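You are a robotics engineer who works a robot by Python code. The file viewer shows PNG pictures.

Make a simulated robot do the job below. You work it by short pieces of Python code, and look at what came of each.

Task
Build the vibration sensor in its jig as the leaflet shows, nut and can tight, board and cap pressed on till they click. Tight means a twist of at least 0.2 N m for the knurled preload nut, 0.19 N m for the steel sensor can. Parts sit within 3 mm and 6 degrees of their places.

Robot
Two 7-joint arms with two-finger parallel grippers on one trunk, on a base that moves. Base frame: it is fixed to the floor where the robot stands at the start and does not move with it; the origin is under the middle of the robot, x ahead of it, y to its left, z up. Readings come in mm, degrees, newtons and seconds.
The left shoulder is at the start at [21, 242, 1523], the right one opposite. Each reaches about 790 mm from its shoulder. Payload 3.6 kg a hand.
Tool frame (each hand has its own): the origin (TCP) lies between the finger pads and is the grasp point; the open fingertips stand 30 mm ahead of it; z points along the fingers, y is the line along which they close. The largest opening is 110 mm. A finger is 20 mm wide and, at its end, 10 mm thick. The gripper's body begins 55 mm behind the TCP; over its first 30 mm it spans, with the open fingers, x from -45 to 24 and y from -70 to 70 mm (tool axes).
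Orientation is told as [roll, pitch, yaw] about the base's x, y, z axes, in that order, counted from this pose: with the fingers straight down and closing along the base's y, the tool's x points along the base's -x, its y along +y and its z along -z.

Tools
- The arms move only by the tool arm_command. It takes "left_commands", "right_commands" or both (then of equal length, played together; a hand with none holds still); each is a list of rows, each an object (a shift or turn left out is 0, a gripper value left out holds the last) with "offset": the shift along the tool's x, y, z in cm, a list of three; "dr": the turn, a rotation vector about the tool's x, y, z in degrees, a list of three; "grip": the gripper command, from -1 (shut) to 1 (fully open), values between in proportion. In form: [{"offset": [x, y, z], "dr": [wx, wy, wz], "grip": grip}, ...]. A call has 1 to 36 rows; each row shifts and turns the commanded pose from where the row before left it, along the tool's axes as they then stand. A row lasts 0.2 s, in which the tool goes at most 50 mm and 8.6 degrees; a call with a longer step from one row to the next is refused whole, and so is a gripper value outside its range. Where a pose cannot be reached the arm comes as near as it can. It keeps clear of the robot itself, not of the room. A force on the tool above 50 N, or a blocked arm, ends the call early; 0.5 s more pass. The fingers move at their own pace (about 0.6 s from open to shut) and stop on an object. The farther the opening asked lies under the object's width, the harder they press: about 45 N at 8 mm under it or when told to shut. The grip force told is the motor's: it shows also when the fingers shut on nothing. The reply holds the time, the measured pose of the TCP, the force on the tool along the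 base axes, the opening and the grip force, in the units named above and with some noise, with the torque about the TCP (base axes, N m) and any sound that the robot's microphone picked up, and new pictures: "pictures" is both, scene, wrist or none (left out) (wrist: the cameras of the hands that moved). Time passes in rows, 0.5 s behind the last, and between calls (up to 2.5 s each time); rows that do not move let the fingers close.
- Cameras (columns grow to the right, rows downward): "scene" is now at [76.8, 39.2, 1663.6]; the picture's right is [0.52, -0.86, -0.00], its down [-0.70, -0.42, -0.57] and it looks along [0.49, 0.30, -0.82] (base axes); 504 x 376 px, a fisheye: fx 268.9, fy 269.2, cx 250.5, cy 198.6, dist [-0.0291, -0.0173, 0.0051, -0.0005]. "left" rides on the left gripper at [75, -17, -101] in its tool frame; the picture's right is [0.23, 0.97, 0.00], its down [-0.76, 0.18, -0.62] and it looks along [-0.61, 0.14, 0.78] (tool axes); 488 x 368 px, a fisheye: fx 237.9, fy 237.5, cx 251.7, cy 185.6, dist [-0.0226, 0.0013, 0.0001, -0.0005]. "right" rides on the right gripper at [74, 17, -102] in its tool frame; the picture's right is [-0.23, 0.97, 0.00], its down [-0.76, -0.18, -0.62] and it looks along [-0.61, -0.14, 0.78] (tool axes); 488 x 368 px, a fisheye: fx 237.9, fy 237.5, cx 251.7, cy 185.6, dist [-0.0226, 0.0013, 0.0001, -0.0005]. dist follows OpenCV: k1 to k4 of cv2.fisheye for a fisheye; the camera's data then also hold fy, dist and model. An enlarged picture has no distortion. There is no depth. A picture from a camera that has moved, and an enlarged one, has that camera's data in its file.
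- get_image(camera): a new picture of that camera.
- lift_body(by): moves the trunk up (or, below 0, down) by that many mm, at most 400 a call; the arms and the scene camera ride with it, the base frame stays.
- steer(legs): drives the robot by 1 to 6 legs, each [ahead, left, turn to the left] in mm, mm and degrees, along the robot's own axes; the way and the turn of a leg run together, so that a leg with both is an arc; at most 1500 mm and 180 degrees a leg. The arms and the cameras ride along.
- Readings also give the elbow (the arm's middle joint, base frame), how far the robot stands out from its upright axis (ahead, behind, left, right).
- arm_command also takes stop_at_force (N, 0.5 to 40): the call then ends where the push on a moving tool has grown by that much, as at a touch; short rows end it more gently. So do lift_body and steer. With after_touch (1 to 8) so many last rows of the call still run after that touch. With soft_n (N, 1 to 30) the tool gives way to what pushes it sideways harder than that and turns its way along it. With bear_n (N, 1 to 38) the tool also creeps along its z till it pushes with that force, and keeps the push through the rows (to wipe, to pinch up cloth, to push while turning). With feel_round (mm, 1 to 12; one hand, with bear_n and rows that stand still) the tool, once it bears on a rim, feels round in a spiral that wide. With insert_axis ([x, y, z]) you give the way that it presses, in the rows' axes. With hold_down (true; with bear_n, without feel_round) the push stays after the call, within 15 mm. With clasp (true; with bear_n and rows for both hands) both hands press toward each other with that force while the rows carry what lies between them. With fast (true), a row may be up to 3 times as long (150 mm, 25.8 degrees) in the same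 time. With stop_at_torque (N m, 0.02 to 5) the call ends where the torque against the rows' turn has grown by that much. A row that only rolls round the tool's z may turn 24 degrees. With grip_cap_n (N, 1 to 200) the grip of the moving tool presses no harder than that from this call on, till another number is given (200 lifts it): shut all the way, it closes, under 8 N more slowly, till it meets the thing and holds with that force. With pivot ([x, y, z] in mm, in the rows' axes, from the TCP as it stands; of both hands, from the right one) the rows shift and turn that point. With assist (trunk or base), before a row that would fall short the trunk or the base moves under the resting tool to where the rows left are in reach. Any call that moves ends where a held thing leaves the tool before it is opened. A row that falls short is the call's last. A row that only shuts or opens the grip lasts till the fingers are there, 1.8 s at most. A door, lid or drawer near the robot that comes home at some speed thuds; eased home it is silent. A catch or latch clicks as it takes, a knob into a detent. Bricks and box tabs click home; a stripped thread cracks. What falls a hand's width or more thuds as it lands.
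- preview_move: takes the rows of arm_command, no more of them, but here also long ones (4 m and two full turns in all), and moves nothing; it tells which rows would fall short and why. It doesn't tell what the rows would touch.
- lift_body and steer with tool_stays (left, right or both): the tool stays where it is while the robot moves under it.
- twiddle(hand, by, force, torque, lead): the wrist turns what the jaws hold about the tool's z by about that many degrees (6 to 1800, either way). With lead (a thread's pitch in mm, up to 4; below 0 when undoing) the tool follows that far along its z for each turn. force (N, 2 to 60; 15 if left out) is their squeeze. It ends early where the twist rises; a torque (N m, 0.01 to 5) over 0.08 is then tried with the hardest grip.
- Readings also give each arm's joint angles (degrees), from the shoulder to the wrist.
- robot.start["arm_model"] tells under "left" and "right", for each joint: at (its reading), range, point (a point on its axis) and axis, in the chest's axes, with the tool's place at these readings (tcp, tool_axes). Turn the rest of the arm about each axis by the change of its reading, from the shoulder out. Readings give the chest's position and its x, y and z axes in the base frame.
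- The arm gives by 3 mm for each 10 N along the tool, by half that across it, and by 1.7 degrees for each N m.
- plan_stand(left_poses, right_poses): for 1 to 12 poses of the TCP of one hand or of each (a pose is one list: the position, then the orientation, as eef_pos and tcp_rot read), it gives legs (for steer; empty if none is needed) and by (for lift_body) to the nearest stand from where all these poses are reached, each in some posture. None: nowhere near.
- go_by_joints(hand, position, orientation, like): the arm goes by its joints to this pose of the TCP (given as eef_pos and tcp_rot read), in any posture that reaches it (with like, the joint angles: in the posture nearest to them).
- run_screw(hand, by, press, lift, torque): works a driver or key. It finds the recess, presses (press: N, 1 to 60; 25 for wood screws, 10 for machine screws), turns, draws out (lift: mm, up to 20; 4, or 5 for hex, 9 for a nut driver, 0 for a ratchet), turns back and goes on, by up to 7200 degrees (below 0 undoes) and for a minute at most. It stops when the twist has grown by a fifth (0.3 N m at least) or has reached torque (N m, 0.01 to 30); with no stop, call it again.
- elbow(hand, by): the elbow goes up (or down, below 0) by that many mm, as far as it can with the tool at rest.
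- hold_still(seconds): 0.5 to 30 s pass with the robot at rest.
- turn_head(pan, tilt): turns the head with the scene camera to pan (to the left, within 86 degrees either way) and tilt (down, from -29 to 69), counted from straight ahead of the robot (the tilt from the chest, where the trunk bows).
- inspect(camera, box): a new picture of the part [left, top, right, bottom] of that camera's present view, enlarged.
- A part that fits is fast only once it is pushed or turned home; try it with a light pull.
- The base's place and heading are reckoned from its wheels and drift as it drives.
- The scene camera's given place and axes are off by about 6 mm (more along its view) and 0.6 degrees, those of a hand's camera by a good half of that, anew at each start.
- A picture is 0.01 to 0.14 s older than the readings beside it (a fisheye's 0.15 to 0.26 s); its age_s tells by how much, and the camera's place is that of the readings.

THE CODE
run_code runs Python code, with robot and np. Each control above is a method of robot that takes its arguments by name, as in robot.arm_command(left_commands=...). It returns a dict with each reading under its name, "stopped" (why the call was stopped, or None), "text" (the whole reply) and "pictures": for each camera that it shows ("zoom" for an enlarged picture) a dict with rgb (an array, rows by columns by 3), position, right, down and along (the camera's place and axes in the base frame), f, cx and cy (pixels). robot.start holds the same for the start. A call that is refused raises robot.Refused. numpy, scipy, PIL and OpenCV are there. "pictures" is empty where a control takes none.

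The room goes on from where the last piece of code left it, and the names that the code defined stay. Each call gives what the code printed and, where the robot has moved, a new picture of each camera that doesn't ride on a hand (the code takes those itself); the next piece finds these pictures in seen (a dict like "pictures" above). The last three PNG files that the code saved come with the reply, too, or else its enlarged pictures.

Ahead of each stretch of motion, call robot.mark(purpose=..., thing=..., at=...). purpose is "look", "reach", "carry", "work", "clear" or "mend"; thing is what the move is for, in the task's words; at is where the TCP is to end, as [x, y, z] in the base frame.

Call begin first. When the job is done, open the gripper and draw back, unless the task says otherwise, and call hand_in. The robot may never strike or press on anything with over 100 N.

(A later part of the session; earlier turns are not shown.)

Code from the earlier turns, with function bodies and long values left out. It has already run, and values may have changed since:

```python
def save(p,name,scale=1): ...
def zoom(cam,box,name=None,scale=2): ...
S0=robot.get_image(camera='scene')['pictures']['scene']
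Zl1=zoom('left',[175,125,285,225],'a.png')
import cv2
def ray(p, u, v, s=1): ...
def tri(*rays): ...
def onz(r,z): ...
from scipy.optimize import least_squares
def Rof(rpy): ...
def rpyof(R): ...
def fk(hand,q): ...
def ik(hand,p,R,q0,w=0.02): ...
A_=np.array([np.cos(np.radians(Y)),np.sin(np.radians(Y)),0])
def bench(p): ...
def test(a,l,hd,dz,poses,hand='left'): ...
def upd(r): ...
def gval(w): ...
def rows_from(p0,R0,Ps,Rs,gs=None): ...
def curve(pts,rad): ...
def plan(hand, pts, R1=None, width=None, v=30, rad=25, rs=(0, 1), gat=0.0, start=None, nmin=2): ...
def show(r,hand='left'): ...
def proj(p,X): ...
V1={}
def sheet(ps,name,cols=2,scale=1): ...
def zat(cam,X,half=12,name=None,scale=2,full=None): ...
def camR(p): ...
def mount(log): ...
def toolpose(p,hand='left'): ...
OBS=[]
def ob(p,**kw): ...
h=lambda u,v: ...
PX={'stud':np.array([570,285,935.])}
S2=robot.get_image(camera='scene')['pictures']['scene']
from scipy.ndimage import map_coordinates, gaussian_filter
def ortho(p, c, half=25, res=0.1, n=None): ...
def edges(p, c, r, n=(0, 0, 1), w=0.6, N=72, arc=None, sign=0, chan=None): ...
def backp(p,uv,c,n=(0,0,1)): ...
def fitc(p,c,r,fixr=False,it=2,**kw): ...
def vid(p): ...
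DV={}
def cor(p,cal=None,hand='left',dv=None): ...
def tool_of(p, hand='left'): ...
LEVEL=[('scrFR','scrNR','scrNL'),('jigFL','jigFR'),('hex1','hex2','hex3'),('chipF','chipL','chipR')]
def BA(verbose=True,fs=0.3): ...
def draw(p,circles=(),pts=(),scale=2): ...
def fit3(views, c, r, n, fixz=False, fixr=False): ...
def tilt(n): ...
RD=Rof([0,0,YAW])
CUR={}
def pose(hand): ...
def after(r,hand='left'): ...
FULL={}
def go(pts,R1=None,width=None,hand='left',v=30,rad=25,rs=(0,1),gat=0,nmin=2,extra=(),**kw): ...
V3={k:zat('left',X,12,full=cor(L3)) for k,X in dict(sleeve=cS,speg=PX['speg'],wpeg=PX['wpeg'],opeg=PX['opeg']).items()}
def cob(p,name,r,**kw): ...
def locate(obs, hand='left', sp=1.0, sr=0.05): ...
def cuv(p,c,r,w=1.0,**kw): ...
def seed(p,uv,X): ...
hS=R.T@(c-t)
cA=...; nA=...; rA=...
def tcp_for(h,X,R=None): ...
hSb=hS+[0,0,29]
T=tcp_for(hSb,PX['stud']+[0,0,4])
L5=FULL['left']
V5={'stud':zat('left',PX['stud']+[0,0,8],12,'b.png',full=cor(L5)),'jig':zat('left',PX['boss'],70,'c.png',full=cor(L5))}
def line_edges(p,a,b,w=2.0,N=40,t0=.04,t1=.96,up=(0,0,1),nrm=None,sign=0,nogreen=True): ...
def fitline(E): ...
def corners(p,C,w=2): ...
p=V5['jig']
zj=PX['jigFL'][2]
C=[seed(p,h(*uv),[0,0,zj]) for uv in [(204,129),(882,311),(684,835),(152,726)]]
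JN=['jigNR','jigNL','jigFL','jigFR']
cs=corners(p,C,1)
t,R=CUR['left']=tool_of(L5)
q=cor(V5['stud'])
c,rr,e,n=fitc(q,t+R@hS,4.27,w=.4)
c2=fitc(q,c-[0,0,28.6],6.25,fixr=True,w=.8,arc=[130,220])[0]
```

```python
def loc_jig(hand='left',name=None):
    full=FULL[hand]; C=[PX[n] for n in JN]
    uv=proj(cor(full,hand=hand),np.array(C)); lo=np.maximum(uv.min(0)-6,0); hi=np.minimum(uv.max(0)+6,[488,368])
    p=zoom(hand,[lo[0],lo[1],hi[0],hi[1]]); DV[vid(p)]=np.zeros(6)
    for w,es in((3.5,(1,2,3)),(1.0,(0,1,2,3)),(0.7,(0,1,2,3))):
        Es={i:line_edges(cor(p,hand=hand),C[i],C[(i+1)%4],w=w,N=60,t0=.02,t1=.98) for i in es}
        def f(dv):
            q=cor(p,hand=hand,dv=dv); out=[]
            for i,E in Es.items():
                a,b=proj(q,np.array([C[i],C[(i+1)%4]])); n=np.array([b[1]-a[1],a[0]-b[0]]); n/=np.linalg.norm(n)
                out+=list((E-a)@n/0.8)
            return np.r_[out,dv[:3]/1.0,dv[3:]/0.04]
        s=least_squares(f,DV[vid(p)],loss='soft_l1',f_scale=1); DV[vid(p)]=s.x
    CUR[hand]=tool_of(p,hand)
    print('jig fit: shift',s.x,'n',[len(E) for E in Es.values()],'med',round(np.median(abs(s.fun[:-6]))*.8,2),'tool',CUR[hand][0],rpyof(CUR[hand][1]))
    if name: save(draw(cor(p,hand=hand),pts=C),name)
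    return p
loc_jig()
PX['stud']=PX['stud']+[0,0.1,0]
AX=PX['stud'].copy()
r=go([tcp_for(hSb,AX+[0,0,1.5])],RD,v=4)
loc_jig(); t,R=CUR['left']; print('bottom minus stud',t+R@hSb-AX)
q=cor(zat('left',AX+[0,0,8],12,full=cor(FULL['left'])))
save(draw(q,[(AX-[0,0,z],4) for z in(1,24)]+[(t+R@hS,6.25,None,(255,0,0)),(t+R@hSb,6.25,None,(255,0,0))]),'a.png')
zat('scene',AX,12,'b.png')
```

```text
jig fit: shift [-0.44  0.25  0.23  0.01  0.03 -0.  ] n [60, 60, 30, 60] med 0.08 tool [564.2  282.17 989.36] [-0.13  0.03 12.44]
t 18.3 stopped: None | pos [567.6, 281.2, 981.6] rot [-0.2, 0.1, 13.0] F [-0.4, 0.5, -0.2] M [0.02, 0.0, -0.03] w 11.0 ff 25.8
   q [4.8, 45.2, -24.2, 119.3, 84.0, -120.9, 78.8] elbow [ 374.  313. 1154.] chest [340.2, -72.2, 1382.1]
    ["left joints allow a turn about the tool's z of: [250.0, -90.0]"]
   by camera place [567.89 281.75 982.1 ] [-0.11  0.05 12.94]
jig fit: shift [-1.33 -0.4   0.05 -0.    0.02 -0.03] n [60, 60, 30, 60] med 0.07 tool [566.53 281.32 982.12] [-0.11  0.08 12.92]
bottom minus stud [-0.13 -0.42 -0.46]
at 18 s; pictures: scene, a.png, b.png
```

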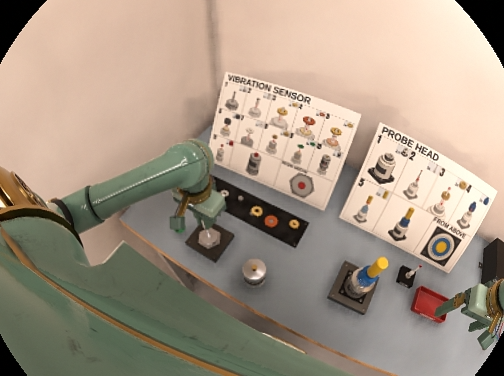

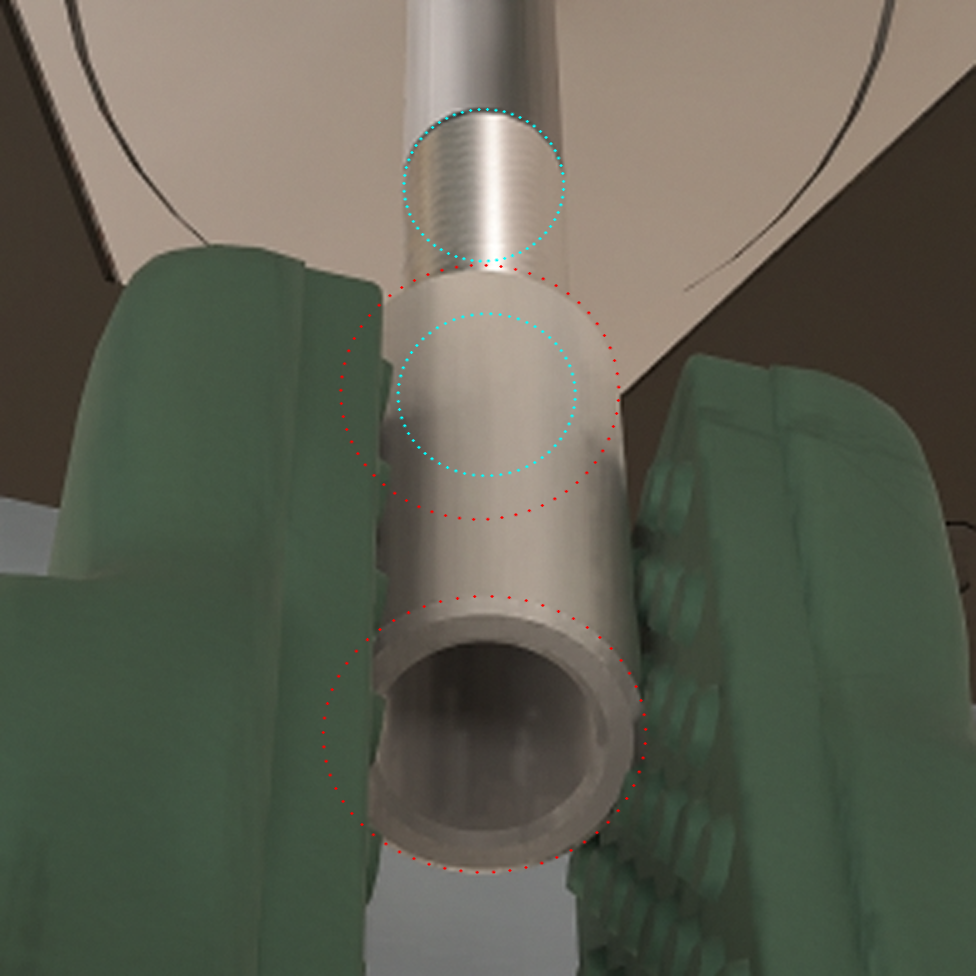

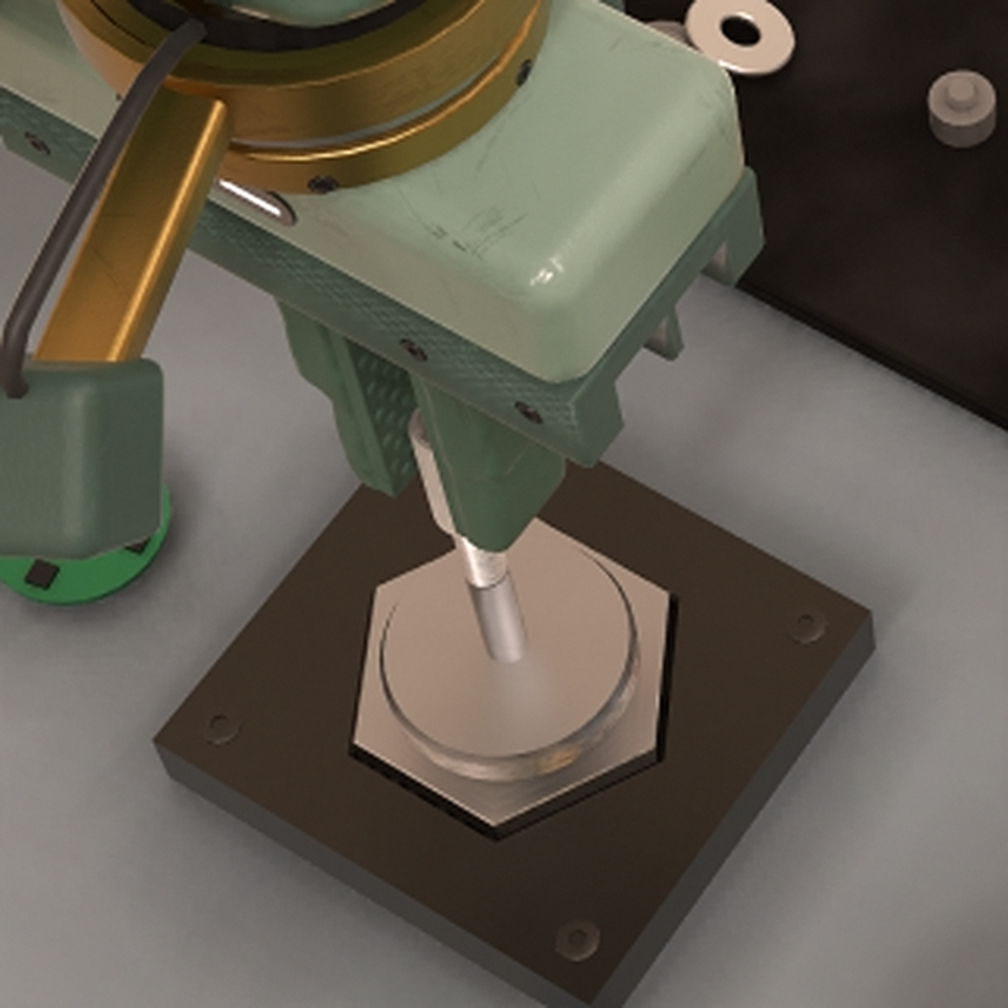

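```python
zB=PX['boss'][2]
def ax(z): return np.array([AX[0],AX[1],z])
r=go([tcp_for(hSb,ax(AX[2]-2)),tcp_for(hSb,ax(zB))],RD,v=6,rad=1,stop_at_force=6)
loc_jig(); t,R=CUR['left']; print('bottom minus boss',t+R@hSb-ax(zB))
q=cor(zat('left',ax(905),40,full=cor(FULL['left'])))
save(draw(q,[(AX-[0,0,1],4)]+[(t+R@hS,6.25,None,(255,0,0)),(t+R@hSb,6.25,None,(255,0,0))]),'a.png')
```

```text
t 22.1 stopped: stopped in row 14 (left hand): the force on the tool changed by as much as was asked; the commanded pose now lies on the row's line, as far along as the tool got | pos [568.8, 281.6, 931.0] rot [0.1, -0.2, 13.0] F [-1.2, -0.1, 0.5] M [-0.01, 0.06, 0.0] w 11.0 ff 26.3
   q [2.1, 40.9, -25.4, 111.4, 72.2, -110.9, 68.9] elbow [ 363.  294. 1138.] chest [339.9, -72.3, 1382.2]
    ["left joints allow a turn about the tool's z of: [250.0, -130.0]", "stopped in row 14 (left hand): the force on the tool changed by as much as was asked; the commanded pose now lies on the row's line, as far along as the tool got"]
   by camera place [569.43 281.71 930.45] [ 0.17 -0.3  13.06]
jig fit: shift [ 0.16  0.76 -1.87 -0.01 -0.02 -0.09] n [56, 57, 18, 59] med 0.14 tool [569.67 282.35 928.6 ] [ 0.16 -0.32 12.96]
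bottom minus boss [3.26 0.87 0.35]
at 22 s; pictures: scene, a.png
```

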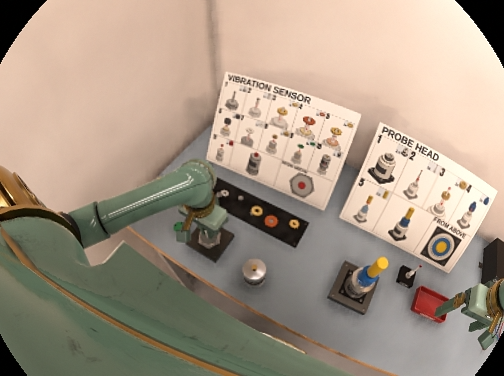

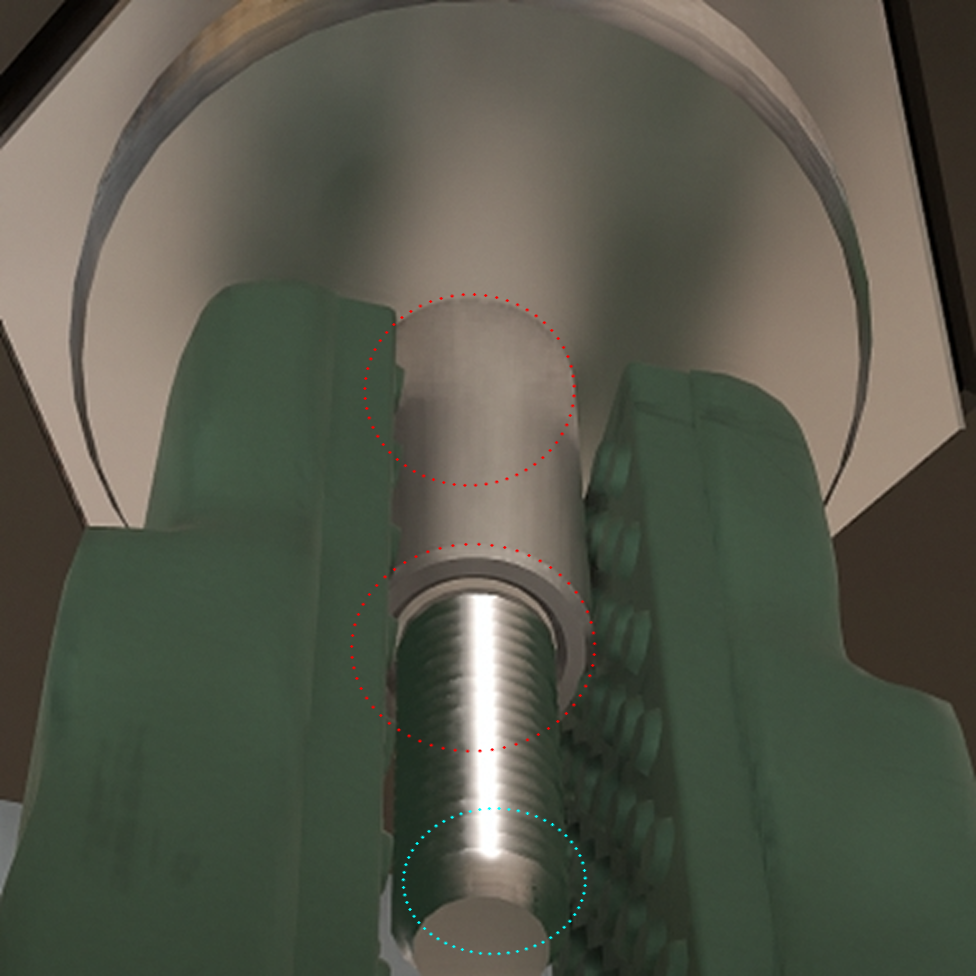

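```python
p=loc_jig(name='a.png'); q=cor(p)
save(draw(q,[(ax(zB),23.3)],pts=[PX[k] for k in JN+['hex1','hex2','hex3']]+[2*ax(PX['hex1'][2])-PX[k] for k in('hex1','hex2','hex3')]),'a.png')
zat('scene',ax(900),12,'b.png')
q=cor(zat('left',AX,20,full=cor(FULL['left']))); save(draw(q,[(AX,3.1)]),'c.png')
```

```text
jig fit: shift [ 0.16  0.75 -1.85 -0.   -0.03 -0.09] n [58, 57, 23, 59] med 0.17 tool [569.69 282.35 928.63] [ 0.16 -0.33 12.97]
at 22 s; pictures: a.png, b.png, c.png
```

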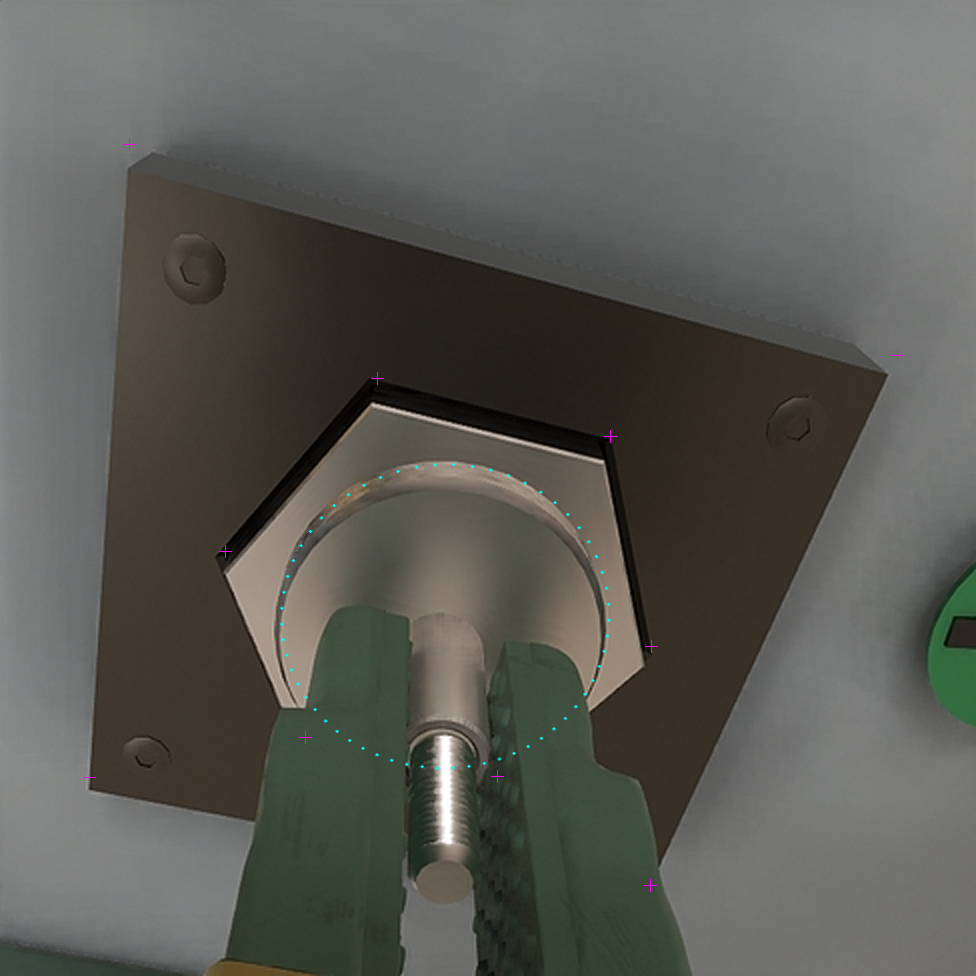

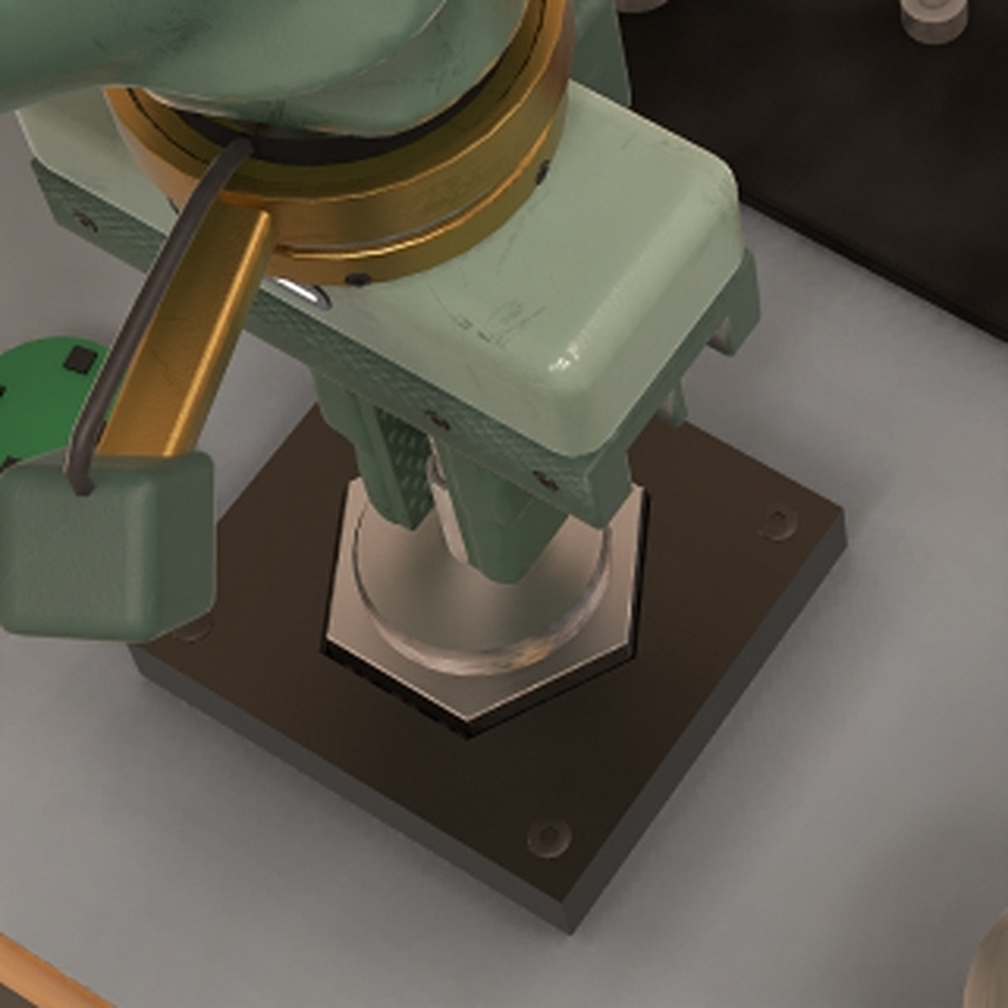

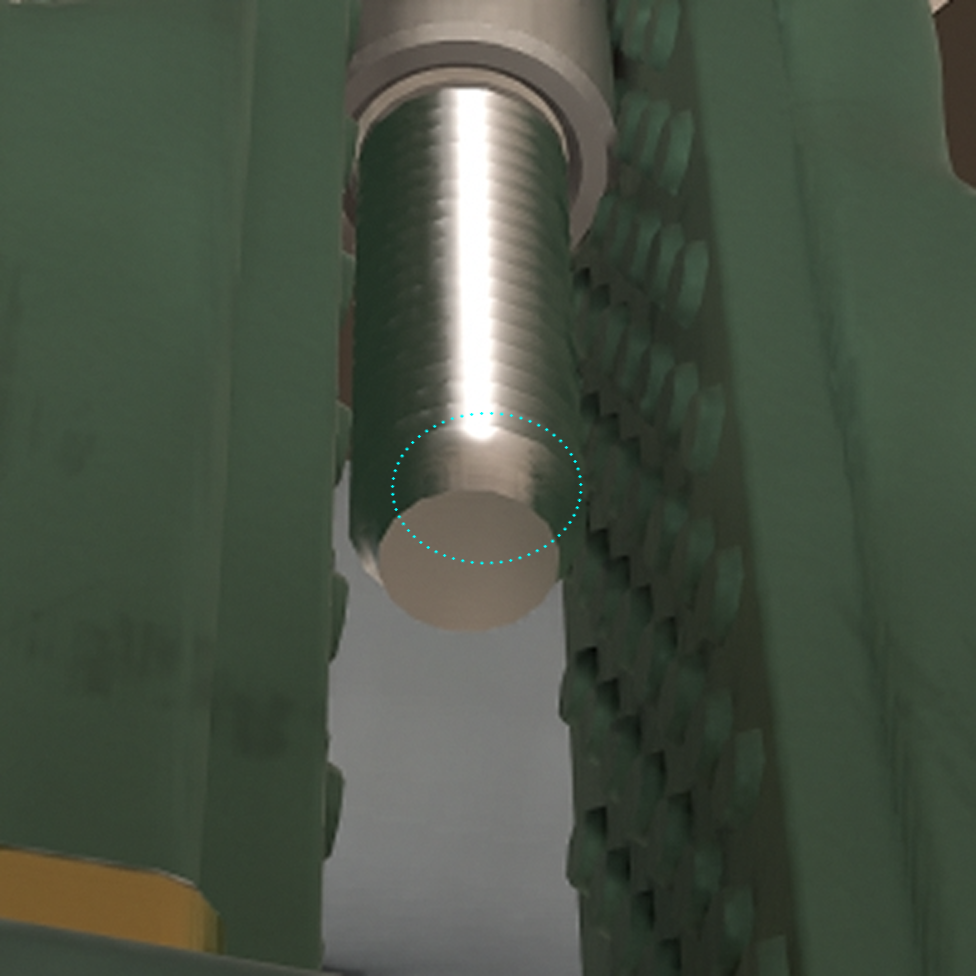

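```python
def loc_jig(hand='left',name=None,w0=5):
    full=FULL[hand]; C=[PX[n] for n in JN]; DV[vid(full)]=DV0.get(hand,np.zeros(6)).copy(); d0=DV[vid(full)].copy()
    uv=proj(cor(full,hand=hand),np.array(C)); lo=np.maximum(uv.min(0)-8,0); hi=np.minimum(uv.max(0)+8,[488,368])
    p=zoom(hand,[lo[0],lo[1],hi[0],hi[1]])
    rgb=gaussian_filter(p['rgb'].astype(float),(1,1,0)); br=np.clip((rgb[...,0]-rgb[...,2])/(rgb[...,0]+rgb[...,2]+1)*600+60,0,255)
    green=rgb[...,1]>1.12*rgb[...,0]+4
    pb=dict(p); pb['rgb']=np.stack([np.where(green,0,br),np.where(green,255,br),br],2)
    for src,w in((pb,w0),(p,1.0),(p,0.6)):
        Es={i:line_edges(cor(src,hand=hand),C[i],C[(i+1)%4],w=w,N=60,t0=.02,t1=.98,sign=1 if src is pb else 0) for i in range(4)}
        def f(dv):
            q=cor(p,hand=hand,dv=dv); out=[]
            for i,E in Es.items():
                a,b=proj(q,np.array([C[i],C[(i+1)%4]])); n=np.array([b[1]-a[1],a[0]-b[0]]); n/=np.linalg.norm(n)
                out+=list((E-a)@n/0.8)
            return np.r_[out,(dv-d0)[:3]/1.5,(dv-d0)[3:]/0.1]
        s=least_squares(f,DV[vid(p)],loss='soft_l1',f_scale=1); DV[vid(p)]=s.x
    CUR[hand]=tool_of(p,hand)
    print('jig fit: shift',s.x,'n',[len(E) for E in Es.values()],'p80',round(np.percentile(abs(s.fun[:-6]),80)*.8,2),'tool',CUR[hand][0],rpyof(CUR[hand][1]))
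    if name: save(draw(cor(p,hand=hand),pts=C+HEX),name)
    return p
DV0={}
HEX=[PX[k] for k in('hex1','hex2','hex3')]+[2*ax(PX['hex1'][2])-PX[k] for k in('hex1','hex2','hex3')]
p=loc_jig(name='a.png'); t,R=CUR['left']; print('bottom minus boss',t+R@hSb-ax(zB))
q=cor(zat('left',AX,20,full=cor(FULL['left']))); save(draw(q,[(AX,3.1)]),'c.png')
```

```text
jig fit: shift [-1.87  0.21 -1.83  0.    0.11 -0.12] n [60, 57, 20, 60] p80 0.13 tool [567.42 281.78 928.49] [ 0.19 -0.19 12.94]
bottom minus boss [0.91 0.31 0.24]
at 22 s; pictures: a.png, c.png
```

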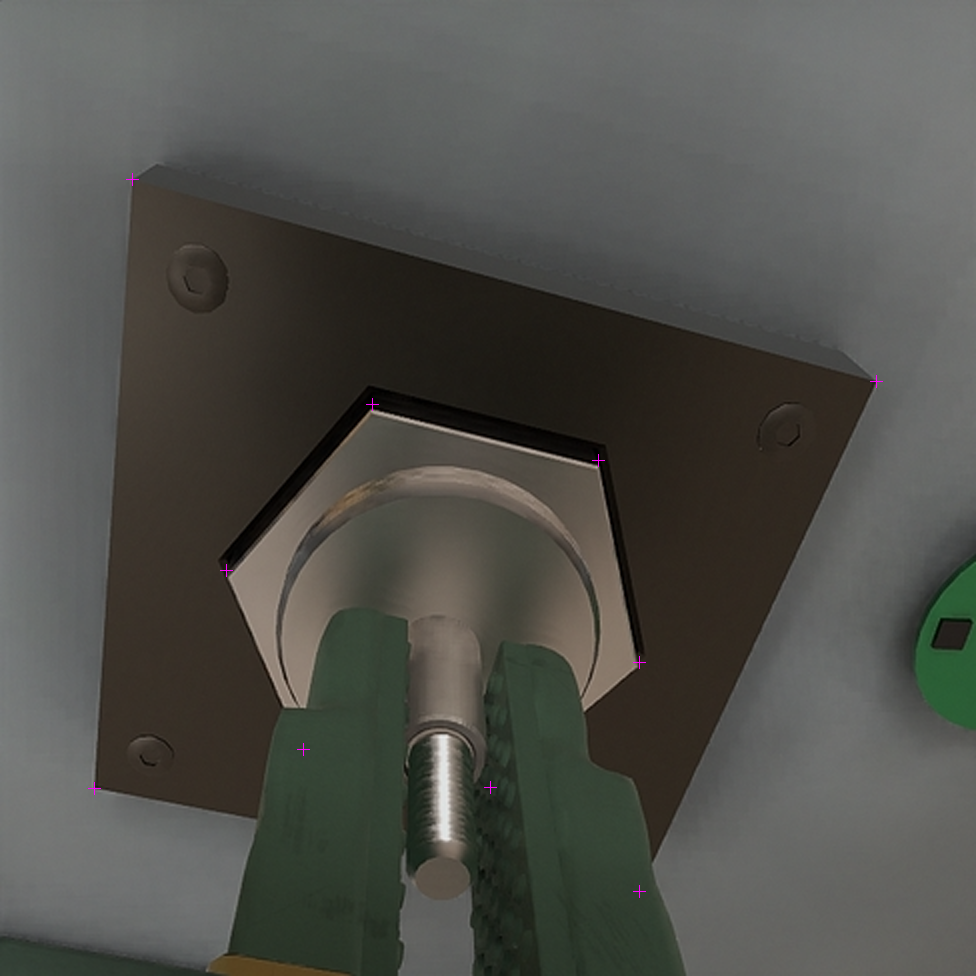

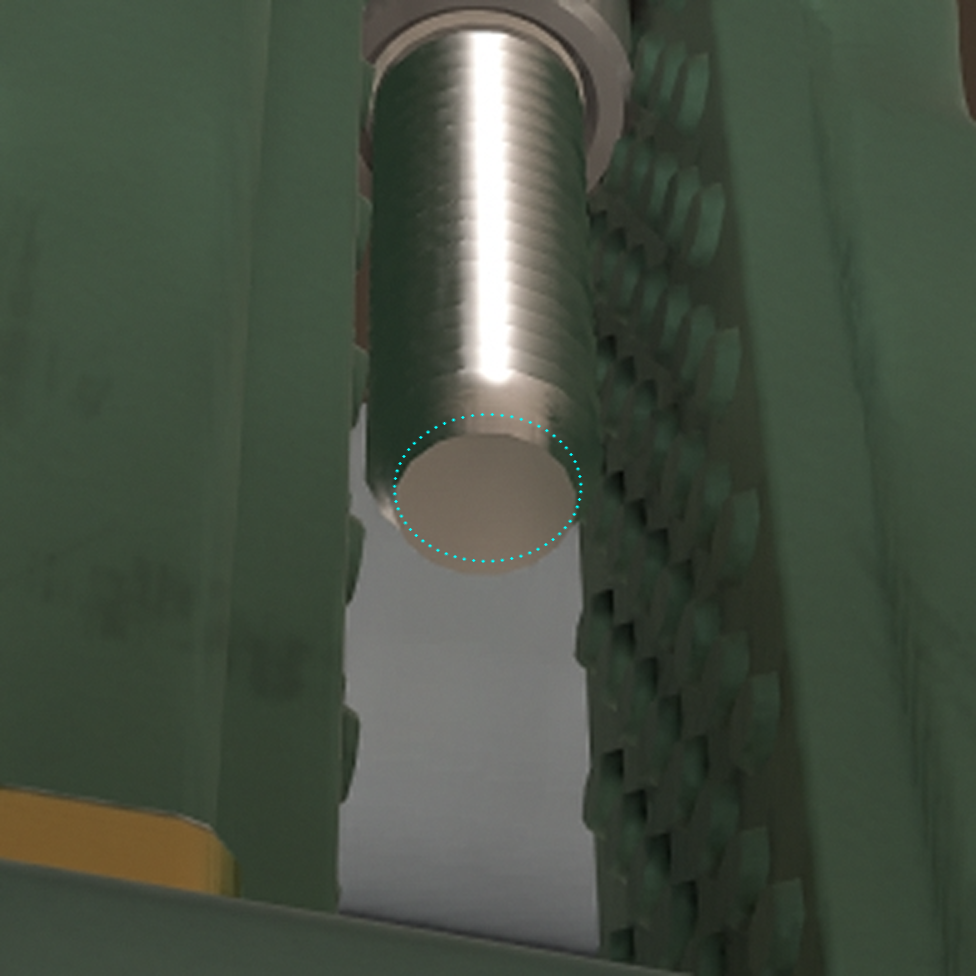

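```python
print('leaflet top left',bench(tri(ray(S0,492,152,2),ray(S2,225,71))[0]),'top right',bench(tri(ray(S0,701,193,2),ray(S2,362,114))[0]),'bottom right',bench(onz(ray(S2,326,210),857)))
c,rr,e,n=fitc(q,AX+[.6,.1,0],3.0,w=.5,sign=0); print('stud top now',c,rr)
AX[:2]=c[:2]
for i in range(2):
    cA,rA,nA,e=fit3([(cor(V['ringA']),edges(cor(V['ringA']),cA,rA,nA,w=.5)) for V in(V1,V3)],cA,rA,nA); print('ringA',cA,rA,tilt(nA),e)
RA=Rof([0,11.5,-27]); gA=tcp_for([0,0,25.3],cA,RA); hovA=gA-12*RA[:,2]
print(gA,hovA)
t=CUR['left'][0]
rows=[{'grip':gval(41)}]+plan('left',[t+[0,0,58],t+[45,0,62],hovA-35*RA[:,2],hovA],RA,v=36,rad=20,rs=(.25,.95))
print(len(rows),robot.preview_move(left_commands=rows)['text'])
```

```text
leaflet top left [ 983.13  344.61 1138.21] top right [1015.27  -70.49 1128.8 ] bottom right [874.36 -79.26 857.  ]
stud top now [567.9  282.21 938.94] 3.0304516791820677
ringA [722.65 251.26 869.83] 16.130328992230506 (11.3, -27.4) 0.020599529115486348
ringA [722.65 251.26 869.83] 16.130527896936243 (11.3, -27.5) 0.017761584576035716
[727.15 248.97 894.62] [729.28 247.88 906.38]
13 every row is in reach
at 22 s; pictures: scene
```

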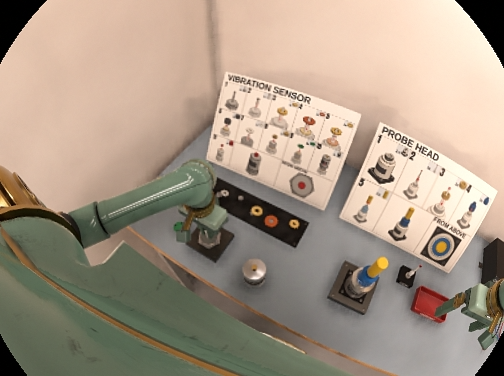

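```python
def fl(x): return [round(float(a),1) for a in x]
def grip(w,hand='left',**kw): return after(robot.arm_command(**{hand+'_commands':[{'grip':gval(w)}]},**kw),hand)
robot.mark(purpose='clear',thing='sleeve',at=fl(t))
grip(41); loc_jig()
q=cor(zat('left',AX-[0,0,14],50,full=cor(FULL['left'])))
c,rr,e,n=fitc(q,AX,3.0,w=.5); print('stud top now',c,rr); AX[:2]=c[:2]
save(draw(q,[(AX,3.0),(ax(zB+29),6.25),(ax(zB),6.25)]),'a.png')
t=CUR['left'][0]
robot.mark(purpose='reach',thing='first brass-coloured ring',at=fl(gA))
r=go([t+[0,0,58],t+[45,0,62],hovA-35*RA[:,2],hovA],RA,v=36,rad=20,rs=(.25,.95))
L6=FULL['left']
V6={'ringA':zat('left',cA,40,'b.png',full=cor(L6)),'opeg':zat('left',PX['opeg'],12,full=cor(L6)),'speg':zat('left',PX['speg'],12,full=cor(L6)),'wpeg':zat('left',PX['wpeg'],12,full=cor(L6)),'nut':zat('left',PX['nut'],22,full=cor(L6))}
sheet([draw(cor(V6[k]),pts=[PX[k]],scale=1) for k in('opeg','speg','wpeg','nut')],'c.png')
```

```text
t 22.7 stopped: None | pos [569.2, 281.6, 930.7] rot [0.1, -0.2, 13.0] F [0.7, 0.2, 0.8] M [-0.02, -0.03, 0.02] w 41.5 ff 0.2
   q [2.1, 40.8, -25.5, 111.3, 72.2, -110.9, 68.9] elbow [ 363.  292. 1140.] chest [340.1, -72.2, 1382.2]
    ['left_mean force: [-0.17, -0.24, 0.73]', 'right_mean force: [0.24, 0.34, -0.33]', "left joints allow a turn about the tool's z of: [250.0, -130.0]"]
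   by camera place [569.79 281.71 930.12] [ 0.17 -0.28 13.06]
jig fit: shift [-1.77  0.34 -1.8  -0.02  0.17 -0.13] n [60, 42, 32, 60] p80 0.14 tool [567.77 281.87 928.11] [ 0.19 -0.11 12.93]
stud top now [567.95 282.29 938.94] 3.030488961734784
t 25.7 stopped: None | pos [731.0, 247.4, 909.3] rot [-0.1, 11.2, -26.8] F [-0.1, 0.0, 0.0] M [-0.04, 0.0, 0.0] w 41.5 ff 0.1
   q [38.1, 17.0, -42.8, 62.6, 71.7, -116.3, 25.5] elbow [ 533.  172. 1151.] chest [340.3, -72.3, 1382.5]
    ["left joints allow a turn about the tool's z of: [200.0, -180.0]"]
   by camera place [729.42 247.71 908.35] [  0.03  11.21 -26.96]
at 26 s; pictures: scene, a.png, b.png, c.png
```

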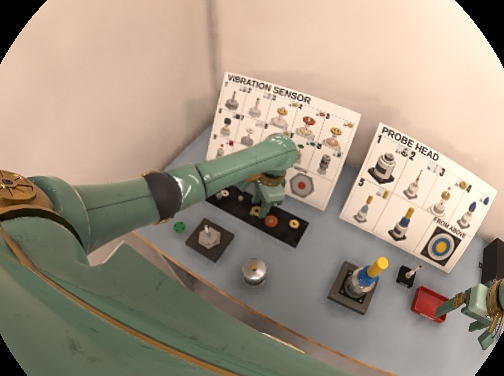

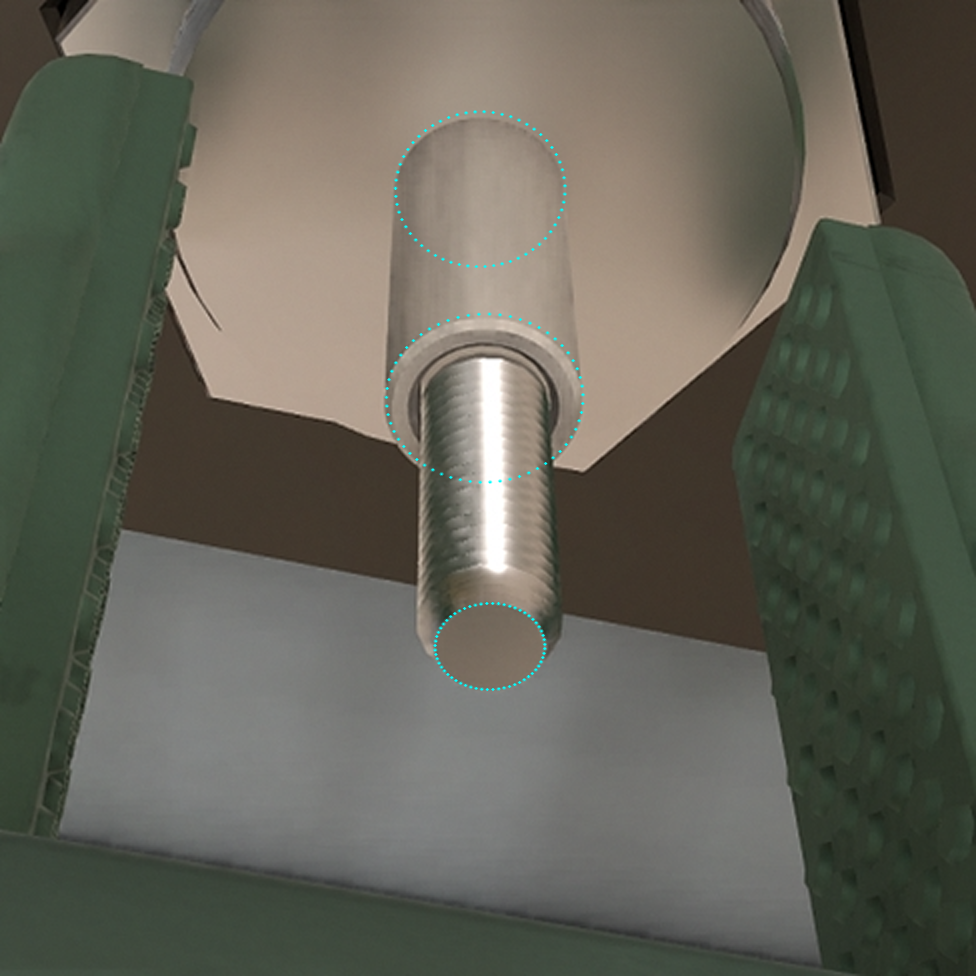

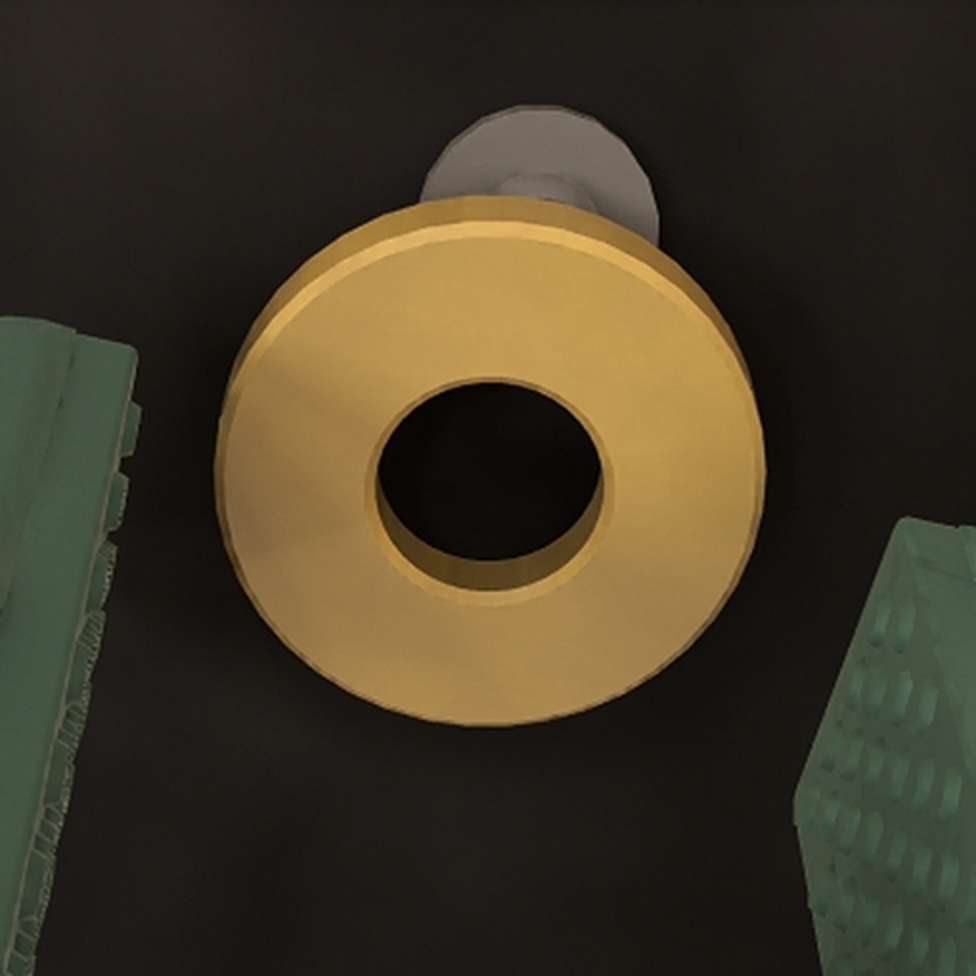

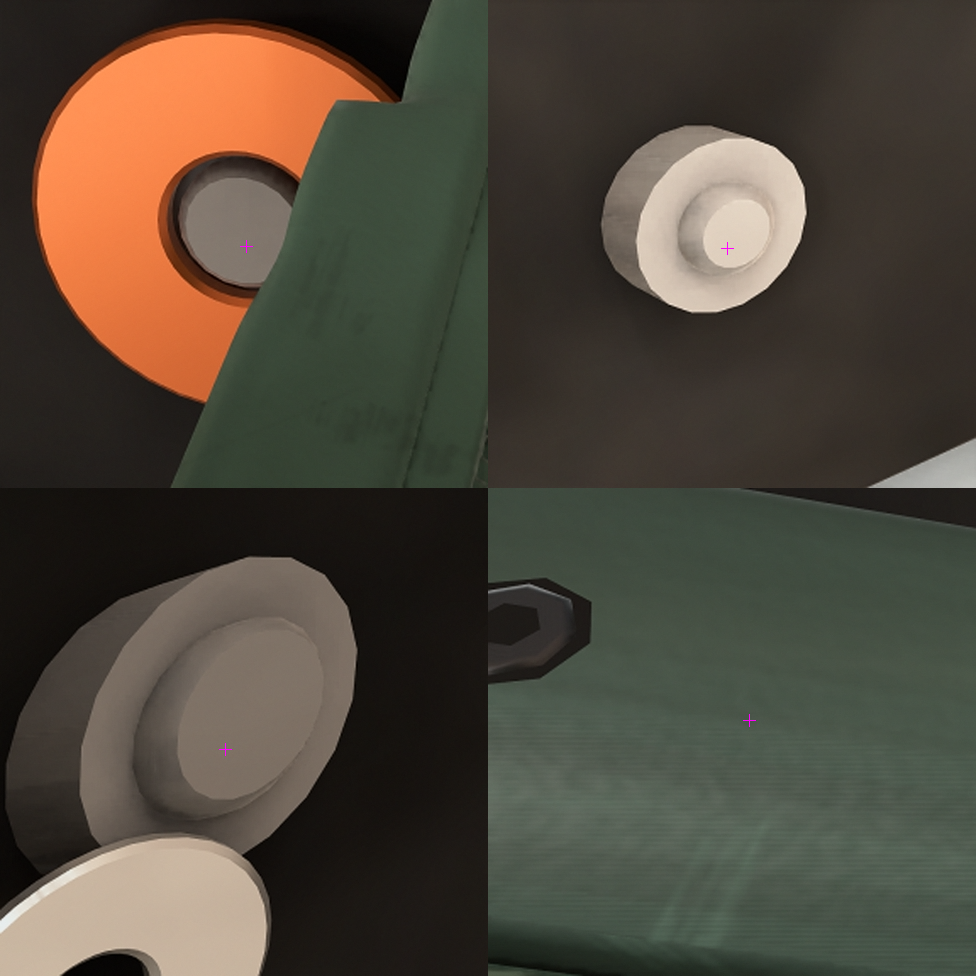

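```python
locate([(V6['opeg'],PX['opeg'],cuv(V6['opeg'],seed(V6['opeg'],[243,232],PX['opeg']),5.0,w=.4,sign=-1,arc=[110,340])),
        (V6['wpeg'],PX['wpeg'],cuv(V6['wpeg'],seed(V6['wpeg'],[250,226],PX['wpeg']),4.9,w=.4)),
        (V6['speg'],PX['speg'],cuv(V6['speg'],seed(V6['speg'],[248,233],PX['speg']),2.8,w=.4,sign=-1))],sp=2,sr=.15)
t,R=CUR['left']; q=cor(V6['ringA'])
c0=backp(q,h(490,482),cA,nA)[0]; n0=nA; r0=16.1
for i in range(3):
    c0,r0,n0,e=fit3([(q,edges(q,c0,r0,n0,w=.35))]+[(cor(V['ringA']),edges(cor(V['ringA']),cA,rA,nA,w=.5)) for V in(V1,V3)],c0,r0,n0); print(c0,r0,tilt(n0),e)
c1,r1,n1,e=fit3([(q,edges(q,c0,r0,n0,w=.35))],c0,16.13,n0,fixr=True); print('alone',c1,tilt(n1),e)
print('in tool',R.T@(c0-t),R.T@n0,R.T@(c1-t))
save(draw(q,[(c0,r0,n0),(c0-3*n0,r0,n0,(255,0,0)),(c0,6.7,n0)]),'a.png')
```

```text
circle [722.89 198.39 872.89] 5.14 0.032 43
  circle [683.18 372.12 872.94] 4.98 0.022 71
  circle [720.13 317.39 874.42] 2.72 0.012 72
view shift [ 1.34  0.59 -0.94 -0.32 -0.06 -0.11] res [-0.4  0.5 -0.   1.   0.4 -3.4] tool [730.87 247.54 907.5 ] [ -0.23  11.02 -27.12]
[722.54 251.3  870.1 ] 16.11140262307573 (11.3, -27.2) 0.026669588984560733
[722.26 251.36 870.79] 16.05829160159477 (11.3, -26.8) 0.041727894998910386
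[722.26 251.36 870.79] 16.05891505517342 (11.3, -26.8) 0.043900872427208526
alone [722.54 251.44 869.82] (11.2, -26.2) 0.012778798601306818
in tool [ 2.22 -0.38 37.83] [-0.01 -0.   -1.  ] [ 1.82 -0.18 38.75]
at 26 s; pictures: a.png
```

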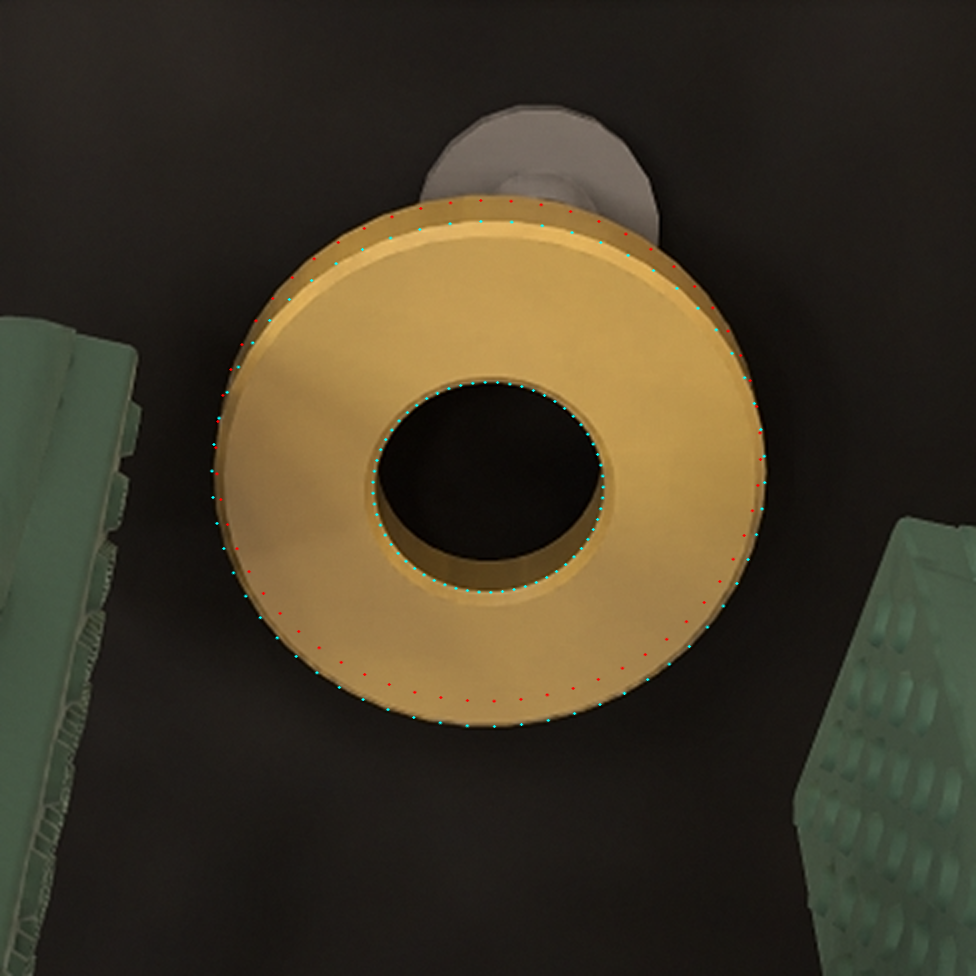

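```python
cA=c1.copy()
r=go([tcp_for([0,0,25.8],cA,RA)],RA,v=4,stop_at_force=2.5)
def part_in_tool(h0,r0,half,hand='left',n0=(0,0,-1),name='a.png',ws=(3,1,.35,.35),arc=None,extra=(),**kw):
    # fit a circle of known radius near the tool point h0
    full=FULL[hand]; t,R=tool_of(full,hand); c=t+R@np.array(h0,float); n=R@np.array(n0,float)
    q=cor(zat(hand,c,half,full=cor(full,hand=hand)),hand=hand)
    for i,w in enumerate(ws):
        E=edges(q,c,r0,n,w=w,arc=arc,**(kw if w>.5 else {}))
        if i==0:
            s=least_squares(lambda x:np.r_[np.linalg.norm(backp(q,E,x,n)-x,axis=1)-r0,0.1*(x-c)],c,loss='cauchy',f_scale=.3); c=s.x
        else: c,_,n,e=fit3([(q,E)],c,r0,n,fixr=True)
    hh=R.T@(c-t); nn=R.T@n
    print('part in tool',hh,'lean deg',np.degrees(nn[:2]),'err',round(e,3))
    if name: save(draw(q,[(c,r0,n)]+[(c-d*n,rr,n,(255,0,0)) for d,rr in extra]),name)
    return hh,nn
hA,nAt=part_in_tool([0,0,25.8],16.13,42,sign=-1,chan=[1,0,-1],extra=[(0,6.7)])
```

```text
t 27.7 stopped: stopped in row 6 (left hand): the force on the tool changed by as much as was asked; the commanded pose now lies on the row's line, as far along as the tool got | pos [727.9, 249.9, 897.9] rot [0.0, 11.8, -26.9] F [-0.3, 0.1, 2.0] M [-0.03, 0.05, -0.01] w 41.5 ff 0.3
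   q [37.9, 16.5, -43.4, 60.4, 70.1, -113.9, 23.9] elbow [ 534.  166. 1151.] chest [340.1, -72.3, 1382.5]
    ["left joints allow a turn about the tool's z of: [200.0, -180.0]", "stopped in row 6 (left hand): the force on the tool changed by as much as was asked; the commanded pose now lies on the row's line, as far along as the tool got"]
   by camera place [727.34 248.96 897.08] [  0.01  11.82 -26.93]
part in tool [ 0.88 -0.6  26.69] lean deg [ 6.54 -0.58] err 0.046
at 28 s; pictures: scene, a.png
```

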